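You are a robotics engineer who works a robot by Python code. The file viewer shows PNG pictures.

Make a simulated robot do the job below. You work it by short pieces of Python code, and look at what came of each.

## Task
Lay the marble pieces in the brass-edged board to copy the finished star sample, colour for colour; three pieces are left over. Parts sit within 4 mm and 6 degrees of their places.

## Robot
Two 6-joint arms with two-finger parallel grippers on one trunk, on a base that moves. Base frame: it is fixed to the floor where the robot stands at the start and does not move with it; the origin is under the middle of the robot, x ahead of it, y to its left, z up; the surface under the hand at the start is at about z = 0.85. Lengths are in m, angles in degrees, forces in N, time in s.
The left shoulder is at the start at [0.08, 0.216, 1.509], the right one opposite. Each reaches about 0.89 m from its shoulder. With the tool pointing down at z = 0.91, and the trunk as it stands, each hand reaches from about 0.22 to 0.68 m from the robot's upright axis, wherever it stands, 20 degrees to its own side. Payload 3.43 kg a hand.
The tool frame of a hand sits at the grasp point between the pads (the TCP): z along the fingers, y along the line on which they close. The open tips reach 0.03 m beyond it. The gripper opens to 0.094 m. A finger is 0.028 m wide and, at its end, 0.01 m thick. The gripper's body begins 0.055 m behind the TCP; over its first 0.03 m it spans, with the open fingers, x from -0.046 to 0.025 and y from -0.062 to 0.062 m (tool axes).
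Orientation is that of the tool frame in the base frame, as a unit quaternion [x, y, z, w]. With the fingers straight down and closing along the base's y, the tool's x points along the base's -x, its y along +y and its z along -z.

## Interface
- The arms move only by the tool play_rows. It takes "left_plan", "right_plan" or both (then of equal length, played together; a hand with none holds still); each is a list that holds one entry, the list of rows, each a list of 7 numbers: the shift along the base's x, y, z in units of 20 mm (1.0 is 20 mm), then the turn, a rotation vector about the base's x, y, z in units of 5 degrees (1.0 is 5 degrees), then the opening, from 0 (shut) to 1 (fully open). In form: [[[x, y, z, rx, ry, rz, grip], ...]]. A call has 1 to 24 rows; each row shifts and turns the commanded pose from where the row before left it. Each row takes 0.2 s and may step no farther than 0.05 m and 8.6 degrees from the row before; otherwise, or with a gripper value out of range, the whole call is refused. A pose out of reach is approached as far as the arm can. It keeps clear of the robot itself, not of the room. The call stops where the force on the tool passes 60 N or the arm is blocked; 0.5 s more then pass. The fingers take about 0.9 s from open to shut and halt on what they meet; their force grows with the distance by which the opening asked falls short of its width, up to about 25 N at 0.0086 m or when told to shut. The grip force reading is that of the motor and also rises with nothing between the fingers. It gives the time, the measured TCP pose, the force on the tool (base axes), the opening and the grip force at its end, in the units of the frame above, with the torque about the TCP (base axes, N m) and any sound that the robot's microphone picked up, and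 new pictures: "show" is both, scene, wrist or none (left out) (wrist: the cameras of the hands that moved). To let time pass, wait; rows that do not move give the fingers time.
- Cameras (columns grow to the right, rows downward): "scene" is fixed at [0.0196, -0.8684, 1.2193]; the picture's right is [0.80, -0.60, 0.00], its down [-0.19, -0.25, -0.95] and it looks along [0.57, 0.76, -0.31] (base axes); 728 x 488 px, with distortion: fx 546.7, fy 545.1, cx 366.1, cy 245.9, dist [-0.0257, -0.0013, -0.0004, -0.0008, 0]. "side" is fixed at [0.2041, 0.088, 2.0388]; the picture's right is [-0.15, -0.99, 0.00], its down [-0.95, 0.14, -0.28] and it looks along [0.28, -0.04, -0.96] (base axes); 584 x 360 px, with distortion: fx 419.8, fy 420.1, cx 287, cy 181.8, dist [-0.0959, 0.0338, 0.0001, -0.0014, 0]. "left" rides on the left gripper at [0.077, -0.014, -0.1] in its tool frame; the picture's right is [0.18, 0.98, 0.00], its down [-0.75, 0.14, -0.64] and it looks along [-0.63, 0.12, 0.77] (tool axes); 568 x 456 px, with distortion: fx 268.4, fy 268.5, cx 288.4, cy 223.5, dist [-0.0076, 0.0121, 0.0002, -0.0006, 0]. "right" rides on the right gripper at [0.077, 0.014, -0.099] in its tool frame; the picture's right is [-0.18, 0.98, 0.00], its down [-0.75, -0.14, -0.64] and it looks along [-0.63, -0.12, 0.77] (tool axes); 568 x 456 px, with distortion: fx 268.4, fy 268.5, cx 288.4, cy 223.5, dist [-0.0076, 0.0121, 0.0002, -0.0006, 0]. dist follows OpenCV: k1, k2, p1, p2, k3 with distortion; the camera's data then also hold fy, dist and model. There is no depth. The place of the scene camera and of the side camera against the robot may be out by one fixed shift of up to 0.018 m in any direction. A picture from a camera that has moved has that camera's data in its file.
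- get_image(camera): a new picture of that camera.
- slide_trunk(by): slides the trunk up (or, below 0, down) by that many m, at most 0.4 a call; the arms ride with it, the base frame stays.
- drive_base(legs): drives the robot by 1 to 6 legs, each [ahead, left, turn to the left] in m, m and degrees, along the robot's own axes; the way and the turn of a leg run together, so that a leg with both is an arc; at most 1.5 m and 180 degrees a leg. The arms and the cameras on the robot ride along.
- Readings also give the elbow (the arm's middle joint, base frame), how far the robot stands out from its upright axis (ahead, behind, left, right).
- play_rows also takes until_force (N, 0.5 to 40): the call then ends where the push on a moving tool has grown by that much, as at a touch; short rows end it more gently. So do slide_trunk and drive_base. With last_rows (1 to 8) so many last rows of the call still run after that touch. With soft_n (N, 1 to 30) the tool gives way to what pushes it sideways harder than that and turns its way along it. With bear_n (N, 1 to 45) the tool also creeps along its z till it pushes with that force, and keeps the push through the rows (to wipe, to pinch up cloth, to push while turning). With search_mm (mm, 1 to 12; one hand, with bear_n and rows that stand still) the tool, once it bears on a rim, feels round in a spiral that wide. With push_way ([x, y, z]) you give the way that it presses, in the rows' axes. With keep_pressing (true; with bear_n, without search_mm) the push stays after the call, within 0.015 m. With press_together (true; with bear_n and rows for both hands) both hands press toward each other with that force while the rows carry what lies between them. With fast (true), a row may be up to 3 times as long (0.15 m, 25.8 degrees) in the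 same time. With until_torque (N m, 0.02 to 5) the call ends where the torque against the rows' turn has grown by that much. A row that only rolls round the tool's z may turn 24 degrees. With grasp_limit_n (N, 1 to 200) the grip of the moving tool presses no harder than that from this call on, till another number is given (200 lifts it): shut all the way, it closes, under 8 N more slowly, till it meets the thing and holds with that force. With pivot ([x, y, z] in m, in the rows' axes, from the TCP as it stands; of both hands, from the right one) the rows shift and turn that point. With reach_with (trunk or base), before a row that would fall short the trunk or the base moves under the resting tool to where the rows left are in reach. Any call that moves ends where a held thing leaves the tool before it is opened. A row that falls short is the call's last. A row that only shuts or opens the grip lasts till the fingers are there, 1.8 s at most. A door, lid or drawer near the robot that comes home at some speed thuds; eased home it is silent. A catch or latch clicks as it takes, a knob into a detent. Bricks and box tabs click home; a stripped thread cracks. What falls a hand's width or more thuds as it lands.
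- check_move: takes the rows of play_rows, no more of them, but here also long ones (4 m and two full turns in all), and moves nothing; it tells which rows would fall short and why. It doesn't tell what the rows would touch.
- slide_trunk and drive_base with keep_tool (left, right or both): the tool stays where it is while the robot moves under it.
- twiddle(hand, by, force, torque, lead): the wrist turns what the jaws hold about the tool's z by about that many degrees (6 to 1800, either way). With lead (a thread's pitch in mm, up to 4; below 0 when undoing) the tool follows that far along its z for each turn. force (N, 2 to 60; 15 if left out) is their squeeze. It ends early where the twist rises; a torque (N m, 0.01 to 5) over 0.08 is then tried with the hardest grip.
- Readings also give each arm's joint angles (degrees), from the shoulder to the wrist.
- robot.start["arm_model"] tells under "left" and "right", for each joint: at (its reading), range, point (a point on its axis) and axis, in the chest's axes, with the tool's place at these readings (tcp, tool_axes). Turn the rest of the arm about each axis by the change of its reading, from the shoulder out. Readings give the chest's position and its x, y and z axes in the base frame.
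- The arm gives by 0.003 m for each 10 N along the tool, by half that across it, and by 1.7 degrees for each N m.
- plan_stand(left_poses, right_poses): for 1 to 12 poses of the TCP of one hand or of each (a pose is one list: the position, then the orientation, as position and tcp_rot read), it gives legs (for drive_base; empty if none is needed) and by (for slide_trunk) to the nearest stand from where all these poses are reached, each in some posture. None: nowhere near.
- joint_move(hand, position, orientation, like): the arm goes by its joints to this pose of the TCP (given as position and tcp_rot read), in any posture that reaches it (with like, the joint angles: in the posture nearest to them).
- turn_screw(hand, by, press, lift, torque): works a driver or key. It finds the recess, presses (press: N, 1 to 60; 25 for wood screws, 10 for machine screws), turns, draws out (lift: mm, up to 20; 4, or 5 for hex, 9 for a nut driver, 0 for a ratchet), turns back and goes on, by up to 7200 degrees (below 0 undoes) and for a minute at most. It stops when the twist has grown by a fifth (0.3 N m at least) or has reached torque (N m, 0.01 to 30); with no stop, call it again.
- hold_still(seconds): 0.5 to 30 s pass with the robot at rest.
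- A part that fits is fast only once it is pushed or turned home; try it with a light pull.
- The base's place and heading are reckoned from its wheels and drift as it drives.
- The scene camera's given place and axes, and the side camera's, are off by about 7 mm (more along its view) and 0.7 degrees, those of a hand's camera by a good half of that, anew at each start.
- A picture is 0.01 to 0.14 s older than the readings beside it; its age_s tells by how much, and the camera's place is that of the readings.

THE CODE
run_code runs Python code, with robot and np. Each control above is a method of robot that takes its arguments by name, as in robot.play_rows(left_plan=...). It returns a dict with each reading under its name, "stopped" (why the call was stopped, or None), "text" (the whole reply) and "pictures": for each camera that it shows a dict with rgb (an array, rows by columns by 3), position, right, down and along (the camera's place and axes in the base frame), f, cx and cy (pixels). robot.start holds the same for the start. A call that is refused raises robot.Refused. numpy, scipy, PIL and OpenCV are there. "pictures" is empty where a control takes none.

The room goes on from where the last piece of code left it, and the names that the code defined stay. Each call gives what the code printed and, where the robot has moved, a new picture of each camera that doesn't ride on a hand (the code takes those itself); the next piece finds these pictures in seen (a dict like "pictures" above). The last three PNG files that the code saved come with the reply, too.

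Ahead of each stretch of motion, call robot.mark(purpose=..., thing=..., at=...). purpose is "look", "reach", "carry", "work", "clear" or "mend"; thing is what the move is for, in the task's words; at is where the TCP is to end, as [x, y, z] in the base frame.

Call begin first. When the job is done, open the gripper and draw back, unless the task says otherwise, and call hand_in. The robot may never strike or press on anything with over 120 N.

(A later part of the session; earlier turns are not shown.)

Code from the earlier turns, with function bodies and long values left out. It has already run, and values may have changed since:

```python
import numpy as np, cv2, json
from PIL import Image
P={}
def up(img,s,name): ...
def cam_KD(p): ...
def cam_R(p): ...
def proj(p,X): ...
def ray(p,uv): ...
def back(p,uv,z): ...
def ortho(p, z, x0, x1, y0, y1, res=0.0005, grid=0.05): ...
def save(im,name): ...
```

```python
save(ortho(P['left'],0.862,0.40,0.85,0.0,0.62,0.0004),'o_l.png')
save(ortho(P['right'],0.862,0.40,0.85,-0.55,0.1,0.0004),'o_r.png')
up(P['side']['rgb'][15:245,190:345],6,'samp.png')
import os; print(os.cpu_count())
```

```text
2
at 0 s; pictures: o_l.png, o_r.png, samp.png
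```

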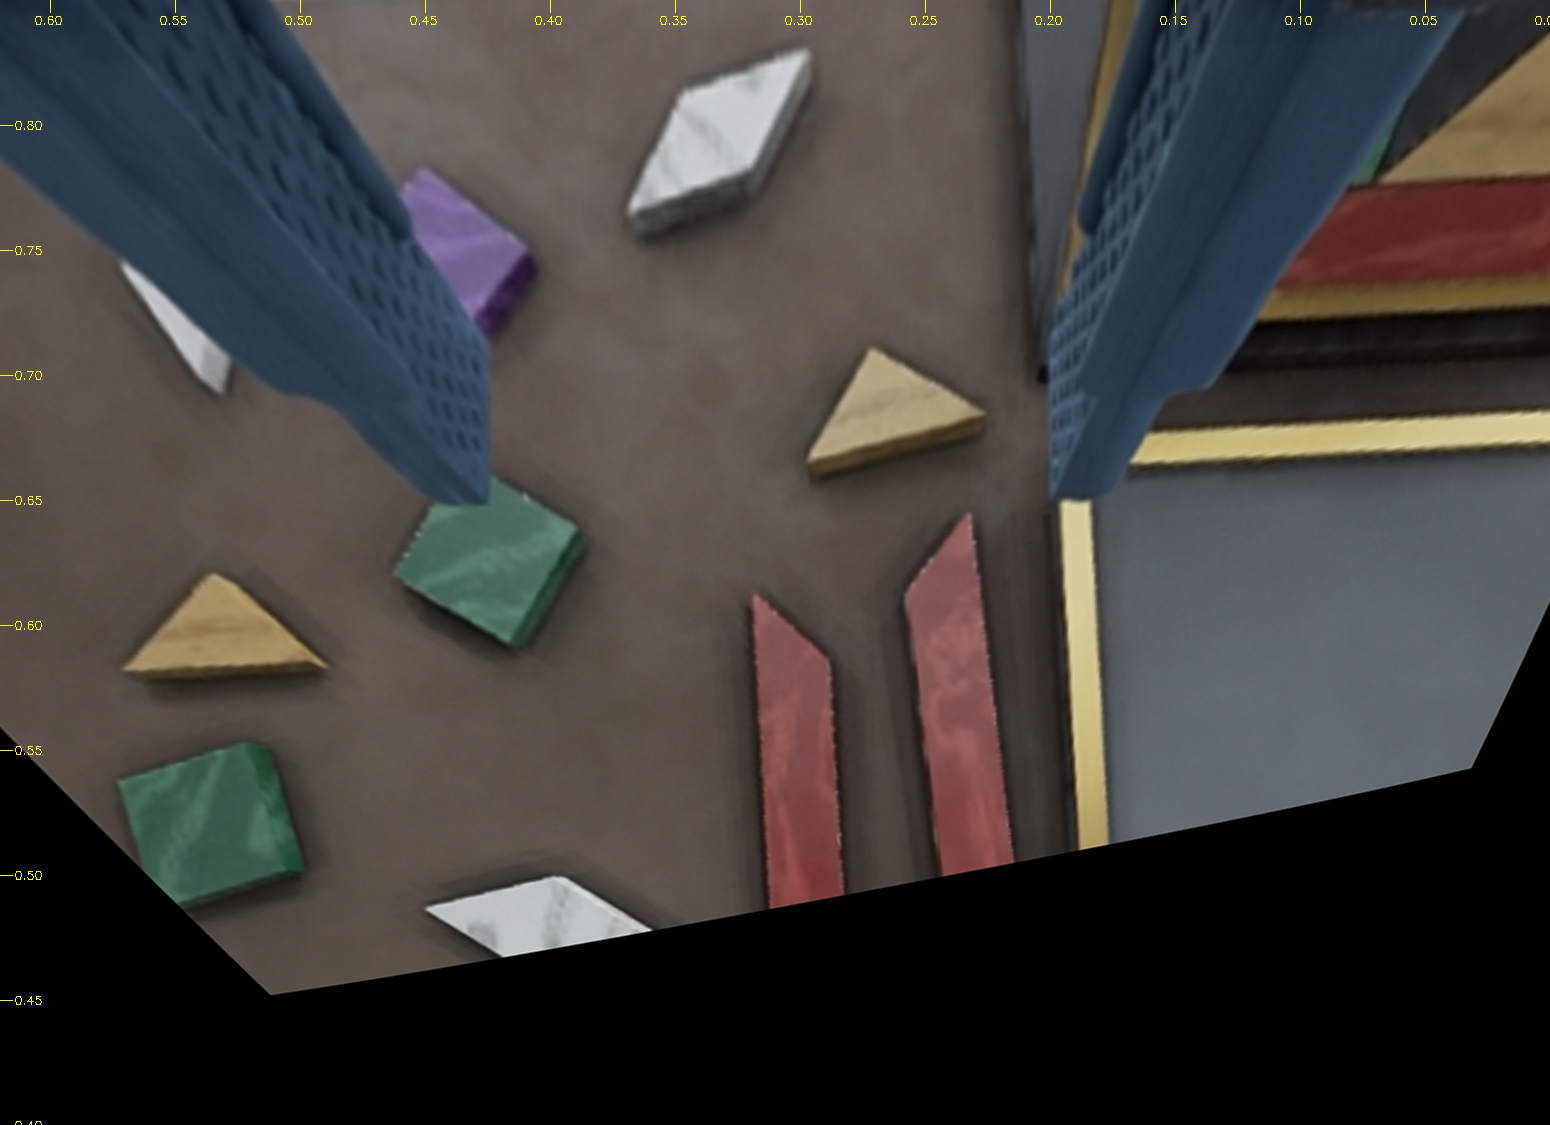

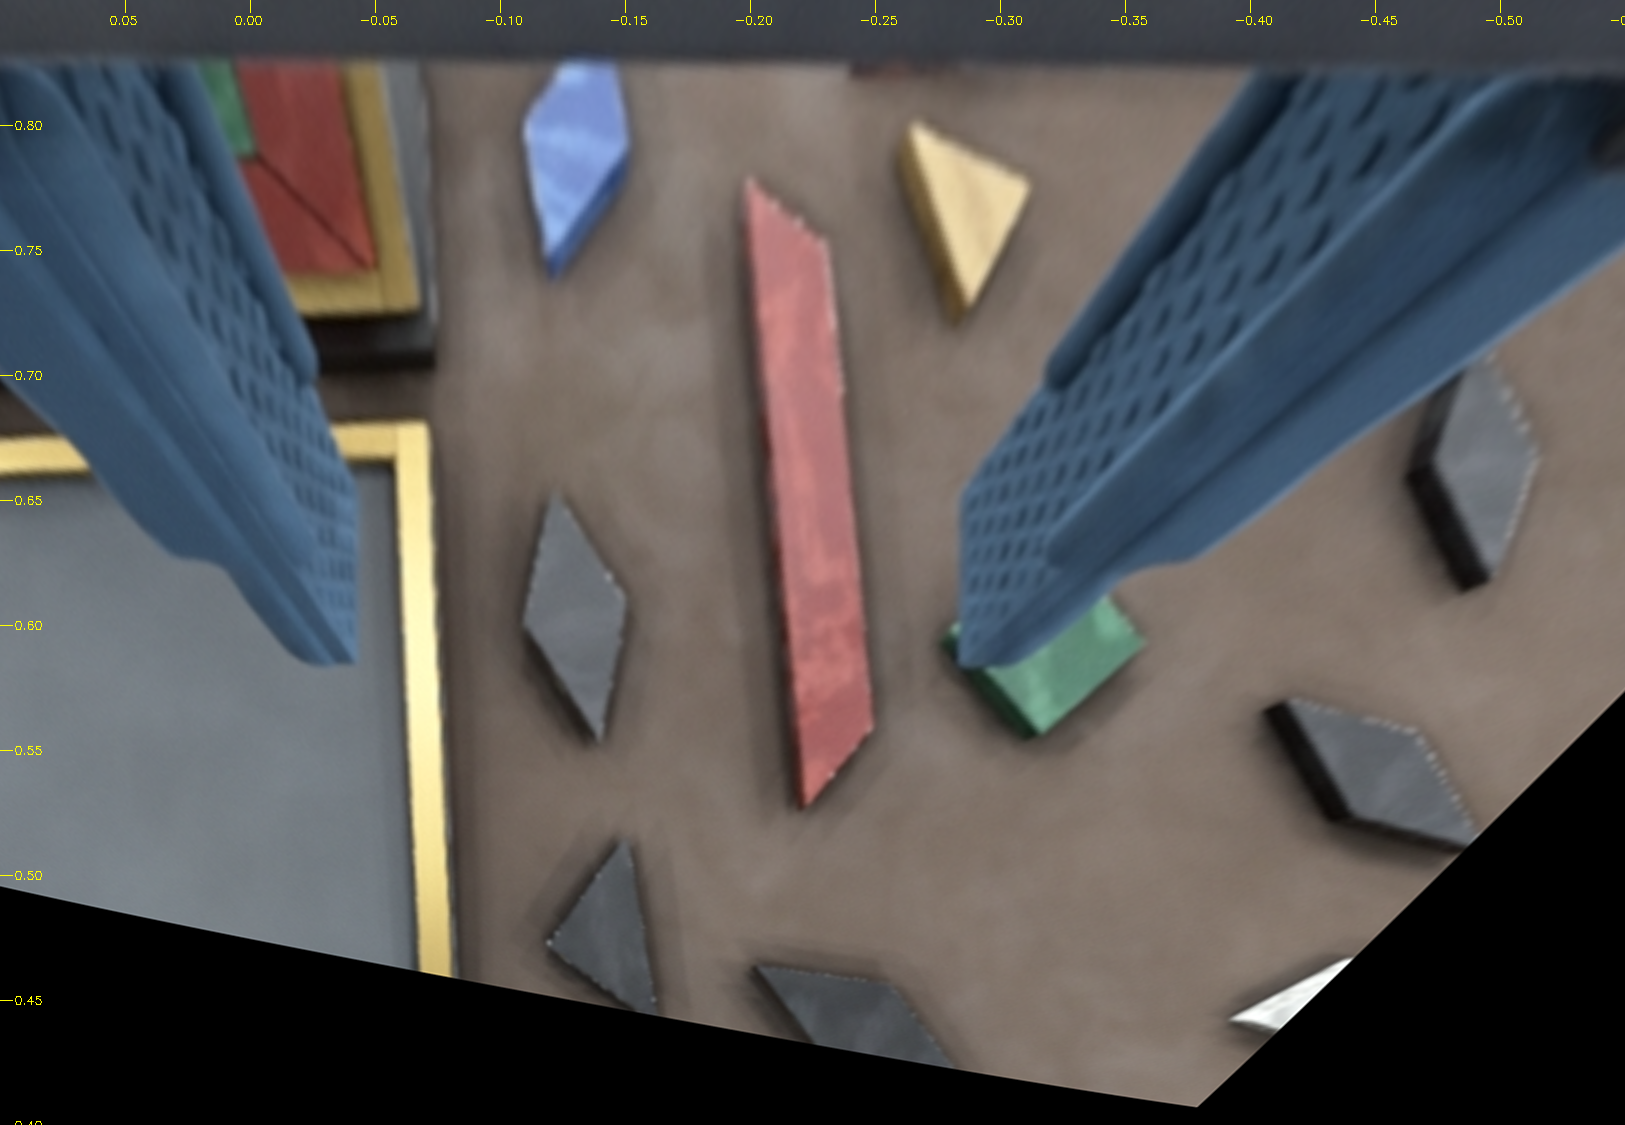

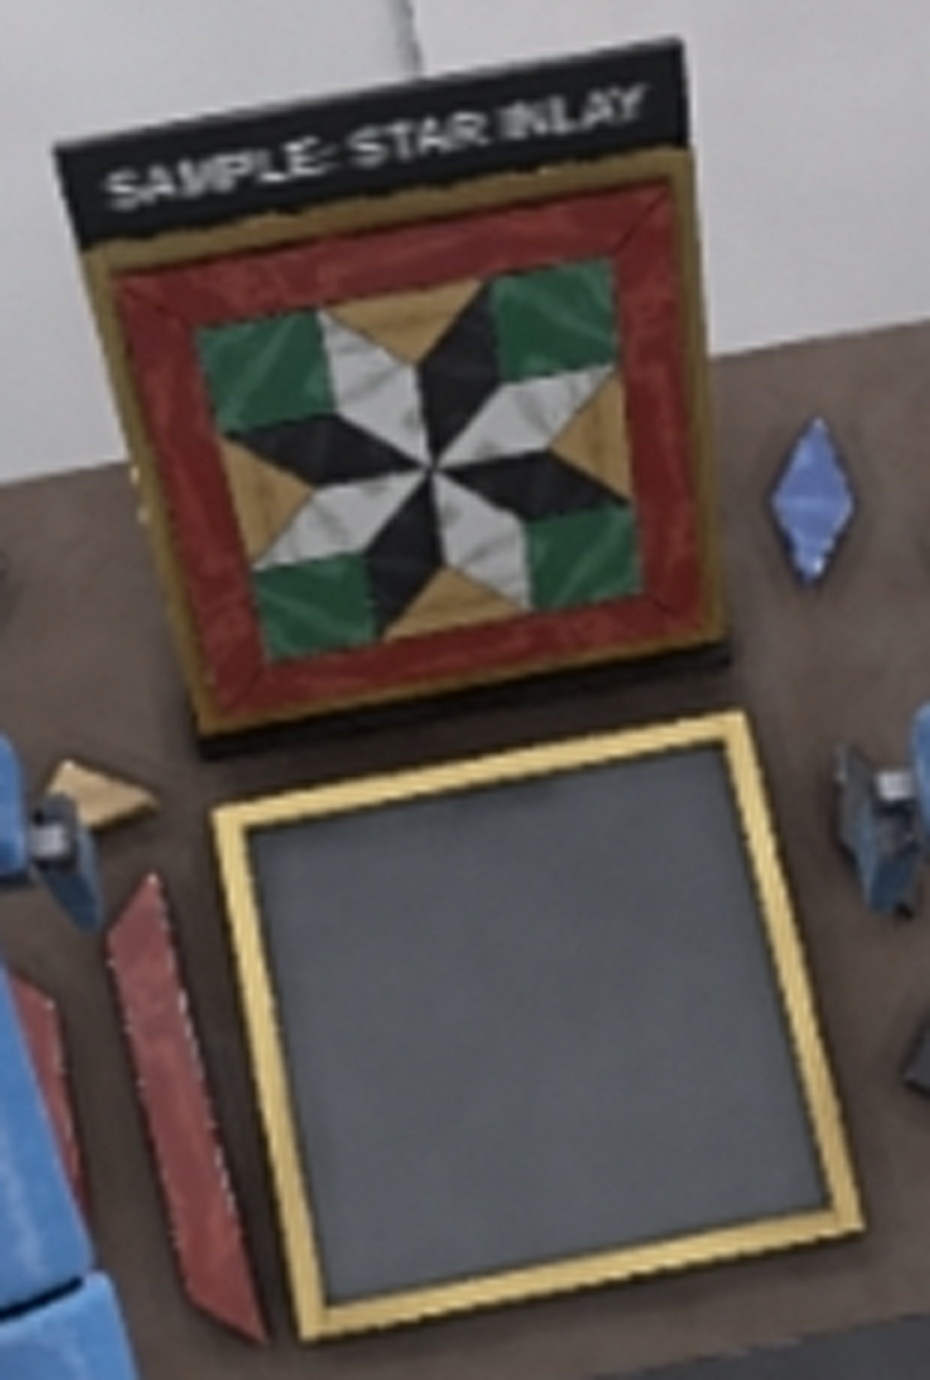

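```python
src = r'''
import numpy as np, cv2
from scipy.spatial.transform import Rotation as Rot
from scipy.optimize import least_squares
from scipy.ndimage import map_coordinates
C8,S8=np.cos(np.pi/8),np.sin(np.pi/8)
def shape(kind,G):
    if kind=='D': a=G['aD']; return np.array([[a*C8,0],[0,a*S8],[-a*C8,0],[0,-a*S8]])
    if kind=='S': a=G['aS']/2; return np.array([[a,a],[-a,a],[-a,-a],[a,-a]])
    if kind=='T': h=G['hT']; return np.array([[h/2,0],[-h/2,h],[-h/2,-h]])
    if kind=='R': L=G['LR']/2; w=G['wR']; return np.array([[w/2,L-w],[-w/2,L],[-w/2,-L],[w/2,-L+w]])
    if kind=='I': a=G['Bi']/2; return np.array([[a,a],[-a,a],[-a,-a],[a,-a]])
    if kind=='O': a=G['Bo']/2; return np.array([[a,a],[-a,a],[-a,-a],[a,-a]])
def R2(t): c,s=np.cos(t),np.sin(t); return np.array([[c,-s],[s,c]])
def place(V,q): return V@R2(q[2]).T+np.asarray(q[:2])
def corr(p,d):
    # d: shift (camera axes), rotvec (camera axes)
    R=np.array([p['right'],p['down'],p['along']],float)
    u,_,vt=np.linalg.svd(R); R=u@vt
    q=dict(p); q['position']=np.asarray(p['position'])+np.asarray(d[:3])@R
    Rn=Rot.from_rotvec(d[3:6]).as_matrix().T@R
    q['right'],q['down'],q['along']=Rn
    return q
'''
open('geo.py','w').write(src); exec(src)
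def oL(c,r): return [0.85-r*0.0004,0.62-c*0.0004]
def oR(c,r): return [0.85-r*0.0004,0.10-c*0.0004]
def oS(c,r): return [0.9-r*0.0008,0.7-c*0.0008]
def sc(c,r): return [100+(c+.5)/3-.5,90+(r+.5)/3-.5]
def sd(c,r): return [(c+.5)/3-.5,(r+.5)/3-.5]
def Lp(c,r): return proj(P['left'],oL(c,r)+[0.862])
def Rp(c,r): return proj(P['right'],oR(c,r)+[0.862])
def Sp(c,r): return proj(P['side'],oS(c,r)+[0.86])
d=np.radians
Q={ 'W1':('D',[0.797,0.333,d(-48)]),'W2':('D',[0.749,0.552,d(12)]),'W3':('D',[0.482,0.402,d(84)]),'W4':('D',[0.455,-0.44,d(-85)]),
 'K1':('D',[0.604,-0.13,d(10)]),'K2':('D',[0.443,-0.245,d(62)]),'K3':('D',[0.545,-0.445,d(54)]),'K4':('D',[0.668,-0.485,d(2)]),
 'G1':('S',[0.628,0.425,d(-32)]),'G2':('S',[0.524,0.543,d(16)]),'G3':('S',[0.595,-0.315,d(42)]),'G4':('S',[0.735,-0.39,d(38)]),
 'T1':('T',[0.693,0.267,d(16)]),'T2':('T',[0.603,0.534,d(1)]),'T3':('T',[0.395,0.47,d(157)]),'T4':('T',[0.77,-0.293,d(-73)]),
 'R1':('R',[0.526,0.237,d(97)]),'R2':('R',[0.49,0.30,d(-88)]),'R3':('R',[0.653,-0.225,d(-85)]),'R4':('R',[0.855,-0.357,d(4)]),
 'XB':('D',[0.795,-0.128,d(-14)]),'XP':('S',[0.748,0.446,d(-40)]),'XT':('T',[0.477,-0.138,d(100)]),
}
G=dict(aD=0.054,aS=0.054,hT=0.038,LR=0.245,wR=0.030,Bi=0.247,Bo=0.272,zt=0.85,th=0.012,zr=0.866,zf=0.862)
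B=[0.546,0.06,d(2.7)]
# clicked top-face corners: name, camera, pixel
clk=[]
def add(n,cam,fn,pts):
    for c in pts: clk.append((n,cam,np.array(fn(*c))))
add('W1','left',Lp,[(808,50),(628,212),(680,95)]); add('T1','left',Lp,[(873,348),(985,413),(808,463)])
add('G1','left',Lp,[(395,575),(508,638),(578,526)]); add('T2','left',Lp,[(213,573),(123,668),(315,665)])
add('G2','left',Lp,[(118,782),(246,743),(285,868)]); add('W3','left',Lp,[(425,908),(556,877)])
add('R1','left',Lp,[(969,512),(905,596)]); add('R2','left',Lp,[(755,593),(829,660)]); add('XP','left',Lp,[(423,168),(527,245)])
add('K1','right',Rp,[(557,492),(627,600),(598,738),(526,620)]); add('R3','right',Rp,[(750,177),(826,240),(873,725),(806,805)])
add('T4','right',Rp,[(915,122),(1031,183),(966,305)]); add('XT','right',Rp,[(625,840),(548,942)]); add('G3','right',Rp,[(1145,640),(1042,730)])
add('K3','right',Rp,[(1283,701),(1416,732),(1349,817)]); add('K4','right',Rp,[(1434,465),(1491,580),(1540,458)]); add('K2','right',Rp,[(757,966),(888,985)])
add('XB','right',Rp,[(526,125),(552,255),(627,145)]);add('W4','right',Rp,[(1230,1019)])
add('O','right',Rp,[(428,421)]); add('I','right',Rp,[(395,458)])
add('O','side',Sp,[(619,281),(959,264),(975,604),(635,621)]); add('I','side',Sp,[(638,296),(944,281),(957,588),(651,603)])
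add('W2','side',Sp,[(170,125),(155,189),(199,250),(212,187)]); add('T2','side',Sp,[(202,344),(157,393),(247,391)]); add('G2','side',Sp,[(154,445),(218,428),(172,510),(237,492)])
add('T3','side',Sp,[(248,592),(333,626),(275,653)]); add('W3','side',Sp,[(305,513),(364,549)]); add('R1','side',Sp,[(578,317),(546,358),(571,580),(614,617)])
add('W1','side',Sp,[(499,83)]); add('T1','side',Sp,[(532,233),(585,269)]); add('XB','side',Sp,[(1044,66),(1003,122),(1017,184),(1056,130)])
add('R4','side',Sp,[(1166,79),(1198,38),(1428,24),(1467,56)]); add('R3','side',Sp,[(1111,148)]); add('T4','side',Sp,[(1191,119),(1250,150)])
add('G4','side',Sp,[(1366,155),(1314,196),(1353,247),(1404,208)]); add('K4','side',Sp,[(1469,219),(1497,278),(1473,338)]); add('K3','side',Sp,[(1375,394),(1436,408),(1470,467)])
add('W4','side',Sp,[(1357,552),(1418,520),(1478,542),(1418,571)]); add('XT','side',Sp,[(1053,463),(1015,514),(1068,553)]); add('G3','side',Sp,[(1305,368)])
add('O','scene',sc,[(322,490),(645,418),(878,508),(523,606)])
add('W4','scene',sc,[(944,822),(1057,848),(1123,912),(995,884)]); add('K3','scene',sc,[(1163,752),(1229,802),(1208,857),(1138,803)])
add('K4','scene',sc,[(1476,727),(1460,769),(1366,787),(1388,743)]); add('G4','scene',sc,[(1290,632),(1390,641),(1393,680),(1285,670)])
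add('G3','scene',sc,[(1008,644),(1110,649),(1106,690),(998,684)]); add('K2','scene',sc,[(731,658),(775,697),(743,735),(697,700)])
add('XT','scene',sc,[(660,605),(751,605),(654,637)]); add('R3','scene',sc,[(845,641),(921,642),(1128,556),(1123,537)])
add('R4','scene',sc,[(1228,540),(1608,659),(1588,626)]); add('T4','scene',sc,[(1224,557),(1257,590),(1173,595)]); add('K1','scene',sc,[(797,581),(868,569),(899,541)])
add('R2','scene',sc,[(217,459),(268,459),(504,401)]); add('T3','scene',sc,[(156,402),(208,390),(200,406)]); add('R1','scene',sc,[(592,417)])
names=list(Q); cams=['scene','side','left','right']; gk=['aD','aS','hT','LR','wR','Bi','Bo','zt','zr']
def unpack(v):
    g=dict(G); i=0
    for k in gk: g[k]=v[i]; i+=1
    b=v[i:i+3]; i+=3; q={}
    for n in names: q[n]=v[i:i+3]; i+=3
    c={}
    for n in cams: c[n]=v[i:i+6]; i+=6
    return g,b,q,c
v0=np.r_[[G[k] for k in gk],B,np.concatenate([Q[n][1] for n in names]),np.zeros(24)]
def verts(n,g,b,q):
    if n in 'IO': V=place(shape(n,g),b); z=g['zr']
    else: V=place(shape(Q[n][0],g),q[n]); z=g['zt']+g['th']
    return np.c_[V,np.full(len(V),z)]
g,b,q,c=unpack(v0); asg=[]
for n,cam,uv in clk:
    V=verts(n,g,b,q); X=back(P[cam],uv,V[0,2])[0]
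    if cam=='scene': X=X+[0.03,0.025,0]
    asg.append(np.argmin(np.linalg.norm(V-X,axis=1)))
def res(v):
    g,b,q,c=unpack(v); pc={k:corr(P[k],c[k]) for k in cams}; r=[]
    for (n,cam,uv),a in zip(clk,asg): r.append((proj(pc[cam],verts(n,g,b,q)[a])-uv)/0.5)
    for k in cams:
        s=(0.012,d(.5)) if k in('scene','side') else (0.003,d(.3))
        r.append(c[k][:3]/s[0]); r.append(c[k][3:]/s[1])
    r.append((v[12:-24]-v0[12:-24])/0.1)
    return np.concatenate(r)
s=least_squares(res,v0,loss='soft_l1',x_scale='jac',max_nfev=60)
g,b,q,c=unpack(s.x); print({k:round(float(x),4) for k,x in g.items()},b[:2],np.degrees(b[2]))
for k in cams: print(k,(c[k][:3]*1000).round(1),np.degrees(c[k][3:]).round(2))
for n in names: print(n,q[n][:2].round(4),np.degrees(q[n][2]).round(1))
r=res(s.x)[:2*len(clk)].reshape(-1,2)*.5
print(r.std(),[(clk[i][:2],r[i].round(1)) for i in range(len(clk)) if np.abs(r[i]).max()>1.2])
```

```text
{'aD': 0.0523, 'aS': 0.0528, 'hT': 0.0366, 'LR': 0.2438, 'wR': 0.0287, 'Bi': 0.245, 'Bo': 0.271, 'zt': 0.8497, 'th': 0.012, 'zr': 0.8649, 'zf': 0.862} [0.53683055 0.0540305 ] 2.73845608349944
scene [ -2.7 -11.9   3.6] [ 0.    0.24 -0.15]
side [-1.   5.4 -6.8] [-0.06  0.48 -0.01]
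left [ 0.8 -5.8 -2.7] [ 0.02 -0.43  0.16]
right [ 0.1  5.1 10.3] [ 0.79 -0.08 -0.33]
W1 [0.7905 0.3291] -47.9
W2 [0.7405 0.5435] 11.9
W3 [0.474  0.3991] 80.8
W4 [ 0.4536 -0.4447] -84.7
K1 [ 0.6074 -0.1326] 10.1
K2 [ 0.4451 -0.2457] 59.2
K3 [ 0.5456 -0.4494] 52.7
K4 [ 0.669  -0.4889] 2.2
G1 [0.6242 0.4223] -30.5
G2 [0.5154 0.5356] 17.1
G3 [ 0.5996 -0.317 ] 42.1
G4 [ 0.7314 -0.3973] 36.0
T1 [0.6857 0.2632] 14.9
T2 [0.5967 0.5296] 1.1
T3 [0.3876 0.4664] 158.0
T4 [ 0.7682 -0.2917] -73.4
R1 [0.5149 0.2304] 96.7
R2 [0.4852 0.2963] -87.6
R3 [ 0.6558 -0.2254] -84.3
R4 [ 0.8529 -0.3629] 4.2
XB [ 0.7919 -0.1323] -11.8
XP [0.7398 0.4417] -37.4
XT [ 0.4814 -0.1396] 98.6
1.1117791487117945 [(('T2', 'left'), array([1.7, 0.7])), (('K1', 'right'), array([-0.2, -1.2])), (('XT', 'right'), array([-0. ,  1.4])), (('W4', 'right'), array([-5.4,  0.6])), (('W2', 'side'), array([1.3, 0.8])), (('R1', 'side'), array([0.9, 2.2])), (('G4', 'scene'), array([-0. ,  1.3])), (('G3', 'scene'), array([0.2, 1.5])), (('G3', 'scene'), array([1.4, 0.5])), (('K2', 'scene'), array([0.1, 2.5])), (('XT', 'scene'), array([-0.1,  1.6])), (('R4', 'scene'), array([-2.3,  0.4])), (('K1', 'scene'), array([2. , 0.2])), (('R2', 'scene'), array([16.6, -0.1])), (('T3', 'scene'), array([-0.1,  2.4]))]
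at 0 s; pictures: none, as the robot has not moved
```

```python
ps=corr(P['scene'],c['scene']); pd=corr(P['side'],c['side'])
print('legs',back(ps,[(183,472),(288,424)],0.0))
for z in (0.2,0.25,0.3,0.35): print(z,'shelf',back(ps,[(232,354),(400,484)],z).round(3).tolist(),'base',back(pd,[(300,288),(278,298),(348,305),(372,297),(240,318)],z).round(3).tolist())
print('table',back(pd,[(64,119),(443,52),(495,202),(72,286)],0.85).round(3))
up(P['scene']['rgb'][120:488,0:440],3,'a.png'); up(P['side']['rgb'][240:360,200:420],6,'b.png')
def quat(yaw): # yaw 0: tool x along -x
    return (Rot.from_euler('z',yaw)*Rot.from_quat([0,1,0,0])).as_quat().tolist()
lp=[[0.7405,0.5435,0.888]+quat(0),[0.79,0.33,0.888]+quat(0),[0.43,0.05,0.93]+quat(0),[0.64,0.0,0.89]+quat(0),[0.39,0.47,0.93]+quat(0)]
rp=[[0.853,-0.363,0.888]+quat(1.57),[0.43,0.05,0.93]+quat(0),[0.64,0.1,0.89]+quat(0),[0.445,-0.245,0.93]+quat(0)]
print(robot.plan_stand(left_poses=lp,right_poses=rp))
```

```text
legs [[4.07743031e-01 6.17913061e-01 0.00000000e+00]
 [7.98999921e-01 6.38139997e-01 2.22044605e-16]]
0.2 shelf [[0.712, 0.892, 0.2], [0.782, -0.0, 0.2]] base [[0.253, 0.01, 0.2], [0.226, 0.109, 0.2], [0.151, -0.181, 0.2], [0.167, -0.29, 0.2], [0.169, 0.28, 0.2]]
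0.25 shelf [[0.678, 0.807, 0.25], [0.745, -0.042, 0.25]] base [[0.252, 0.012, 0.25], [0.225, 0.109, 0.25], [0.152, -0.174, 0.25], [0.168, -0.279, 0.25], [0.169, 0.274, 0.25]]
0.3 shelf [[0.645, 0.722, 0.3], [0.708, -0.084, 0.3]] base [[0.25, 0.014, 0.3], [0.225, 0.108, 0.3], [0.153, -0.166, 0.3], [0.168, -0.269, 0.3], [0.17, 0.269, 0.3]]
0.35 shelf [[0.611, 0.636, 0.35], [0.671, -0.125, 0.35]] base [[0.249, 0.016, 0.35], [0.224, 0.108, 0.35], [0.154, -0.159, 0.35], [0.169, -0.259, 0.35], [0.171, 0.264, 0.35]]
table [[ 0.853  0.694  0.85 ]
 [ 0.912 -0.56   0.85 ]
 [ 0.386 -0.582  0.85 ]
 [ 0.331  0.673  0.85 ]]
{'stopped': None, 'text': 'legs: None\nby: None', 'legs': None, 'by': None, 'pictures': {}}
at 0 s; pictures: scene, side, a.png, b.png
```

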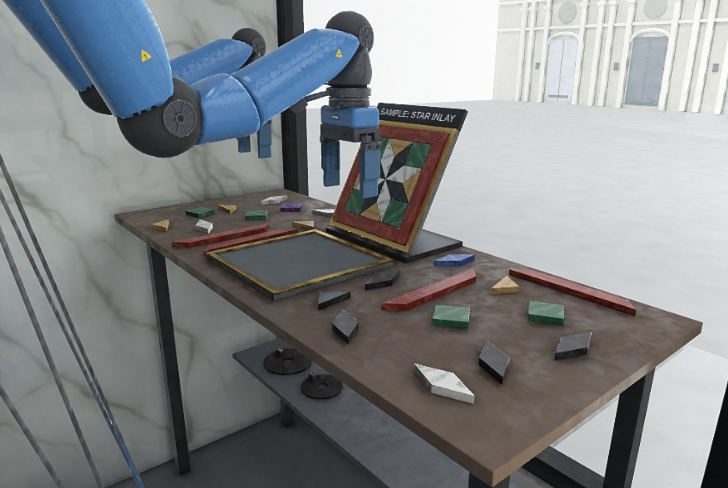

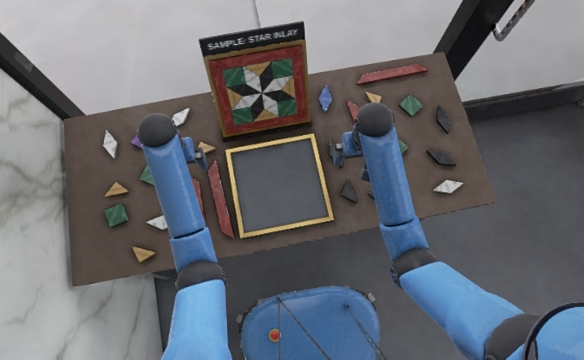

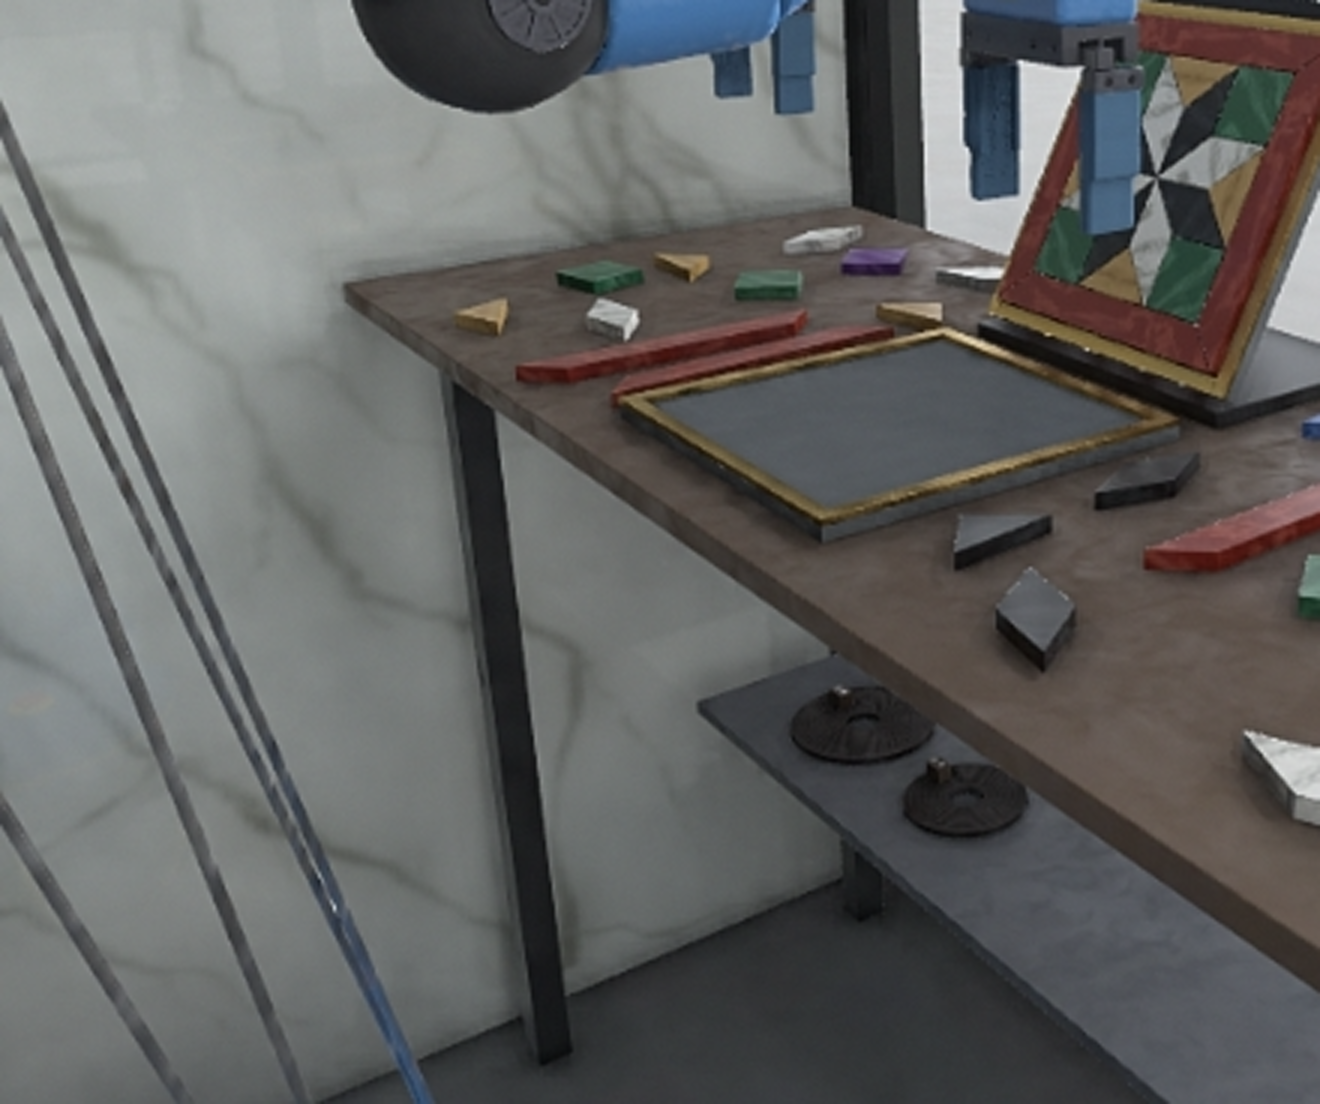

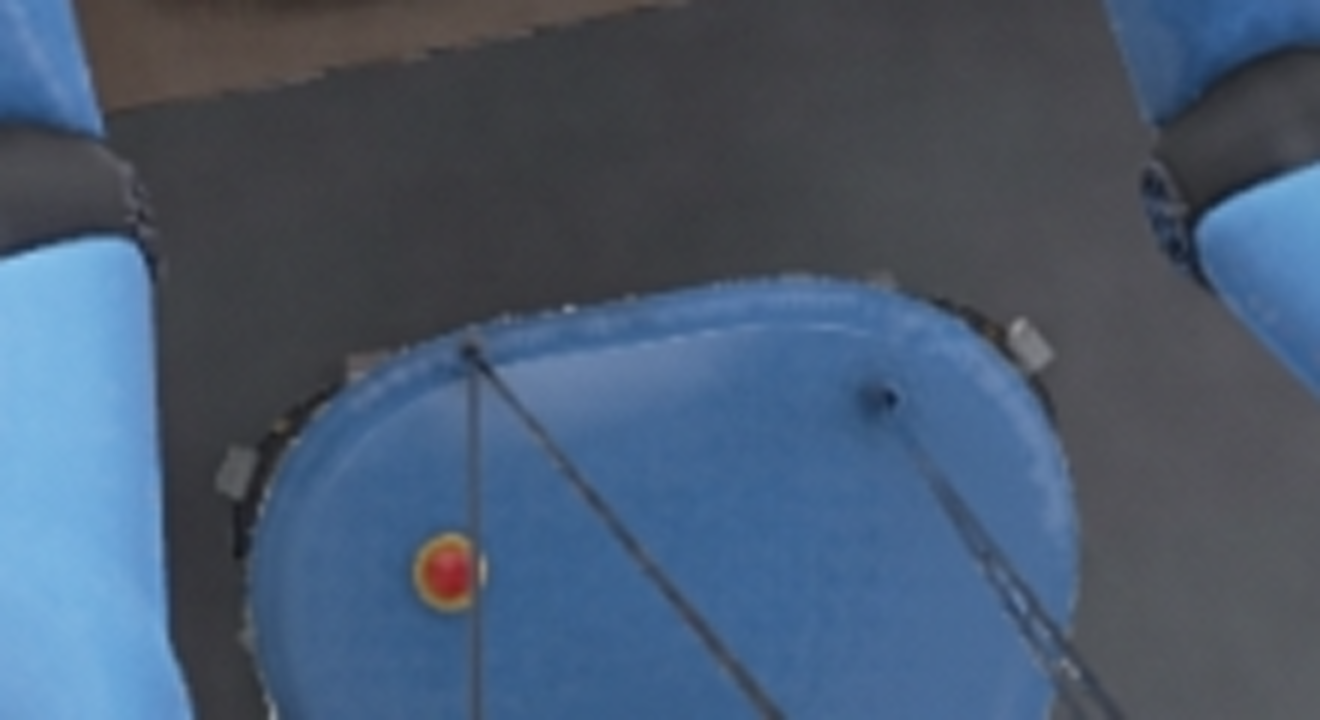

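```python
def plane(p,a,b_):
    r=ray(p,[a,b_]); n=np.cross(r[0],r[1]); n/=np.linalg.norm(n); return n,n@p['position']
A=lambda c,r:(c/3,120+r/3); Bq=lambda c,r:(200+c/6,240+r/6)
sr=[(A(0,108),A(430,1100)),(A(0,220),A(420,1100)),(A(0,330),A(305,1100)),(A(0,805),A(185,1100))]
dr=[(Bq(474,352),Bq(477,718)),(Bq(474,352),Bq(780,718)),(Bq(885,400),Bq(1100,718)),(Bq(885,400),Bq(1130,718))]
for i,a in enumerate(sr):
    for j,b_ in enumerate(dr):
        n1,d1=plane(ps,*a); n2,d2=plane(pd,*b_)
        print(i,j,[np.linalg.solve(np.array([n1,n2,[0,0,1]]),[d1,d2,z]).round(2).tolist() for z in (0.3,0.85)])
for zz in (0.888,):
    print('L',robot.plan_stand(left_poses=lp)['text'])
    print('R',robot.plan_stand(right_poses=rp)['text'])
    print('both, no R4',robot.plan_stand(left_poses=lp,right_poses=rp[1:]+[[0.768,-0.29,0.888]+quat(0)])['text'])
```

```text
0 0 [[0.22, 0.1, 0.3], [0.12, 0.11, 0.85]]
0 1 [[0.22, 0.1, 0.3], [0.11, 0.04, 0.85]]
0 2 [[0.21, -0.13, 0.3], [0.11, -0.11, 0.85]]
0 3 [[0.21, -0.13, 0.3], [0.11, -0.11, 0.85]]
1 0 [[0.22, 0.11, 0.3], [0.1, 0.12, 0.85]]
1 1 [[0.22, 0.1, 0.3], [0.1, 0.03, 0.85]]
1 2 [[0.22, -0.13, 0.3], [0.1, -0.11, 0.85]]
1 3 [[0.22, -0.13, 0.3], [0.1, -0.12, 0.85]]
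2 0 [[0.14, 0.12, 0.3], [0.07, 0.12, 0.85]]
2 1 [[0.14, 0.06, 0.3], [0.07, 0.01, 0.85]]
2 2 [[0.15, -0.16, 0.3], [0.07, -0.13, 0.85]]
2 3 [[0.15, -0.16, 0.3], [0.07, -0.13, 0.85]]
3 0 [[0.1, 0.12, 0.3], [-0.03, 0.13, 0.85]]
3 1 [[0.12, 0.04, 0.3], [-0.01, -0.04, 0.85]]
3 2 [[0.14, -0.16, 0.3], [0.01, -0.15, 0.85]]
3 3 [[0.14, -0.16, 0.3], [0.01, -0.16, 0.85]]
L legs: [[0.225, 0.0, 0.0]]
by: -0.1
R legs: [[0.15, -0.15, 0.0], [0.0, 0.0, 30.0]]
by: -0.1
both, no R4 legs: None
by: None
at 0 s; pictures: scene, side
```

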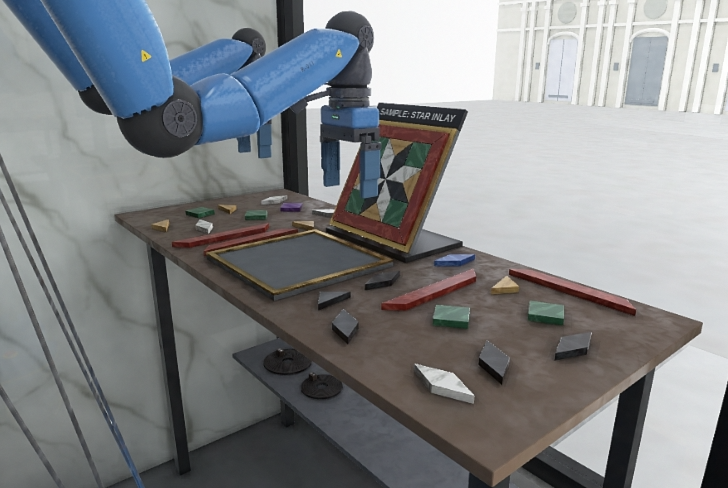

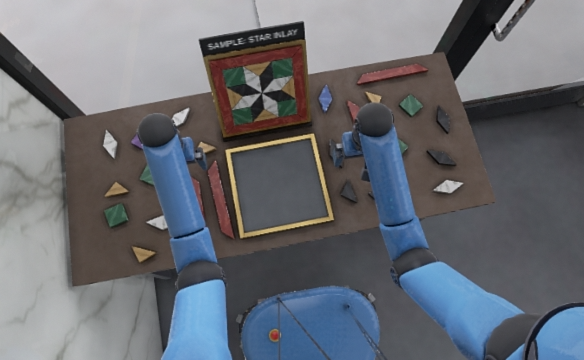

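```python
def avg(cam,n=6):
    ims=[robot.get_image(camera=cam)['pictures'][cam] for i in range(n)]
    p=dict(ims[-1]); p['rgb']=np.mean([i['rgb'].astype(np.float32) for i in ims],0).round().astype(np.uint8); return p
for k in cams: P[k]=avg(k)
def toolM(r,h): return np.array(r[h+'_position']),Rot.from_quat(r[h+'_tcp_rot']).as_matrix()
def crop(p,x0,y0,x1,y1,s,polys=(),gam=1.0):
    im=p['rgb'][y0:y1,x0:x1].astype(np.float32)/255
    im=(np.clip(cv2.resize(im,None,fx=s,fy=s,interpolation=cv2.INTER_CUBIC),0,1)**gam*255).astype(np.uint8)
    for pl,col in polys:
        uv=(proj(p,pl)-[x0,y0]+.5)*s-.5
        if np.abs(uv).max()<1e4: cv2.polylines(im,[(uv*16).astype(np.int32)],True,col,1,cv2.LINE_AA,4)
    return im
def fing(t,R,gap):
    o=[]
    for sg in(1,-1):
        y=sg*gap/2
        o.append((np.array([[.014,y,-.03],[.014,y,.03],[-.014,y,.03],[-.014,y,-.03]])@R.T+t,(255,255,0)))
        o.append((np.array([[.014,y,.03],[.014,y+sg*.01,.03],[.014,y+sg*.01,0.01]])@R.T+t,(255,0,0)))
    return o
for h,bx in(('left',(90,130,470,310)),('right',(100,110,500,310))):
    t,R=toolM(robot.start,h); print(h,(P[h]['position']-t)@R, cam_R(P[h])@R)
    save(np.vstack([crop(P[h],*bx,4,gam=.6),crop(P[h],*bx,4,fing(t,R,.094),gam=.6)]),h+'_f.png')
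```

```text
left [ 0.07596945 -0.01535197 -0.0999    ] [[ 0.18636543  0.98252923 -0.0013    ]
 [-0.75381709  0.14220792 -0.6415    ]
 [-0.63006034  0.12046036  0.7671    ]]
right [ 0.0781      0.01469837 -0.0991708 ] [[-1.83000000e-01  9.83100234e-01  8.66200234e-04]
 [-7.52600000e-01 -1.39613319e-01 -6.43480513e-01]
 [-6.32500000e-01 -1.18331165e-01  7.65464869e-01]]
at 0 s; pictures: left_f.png, right_f.png
```

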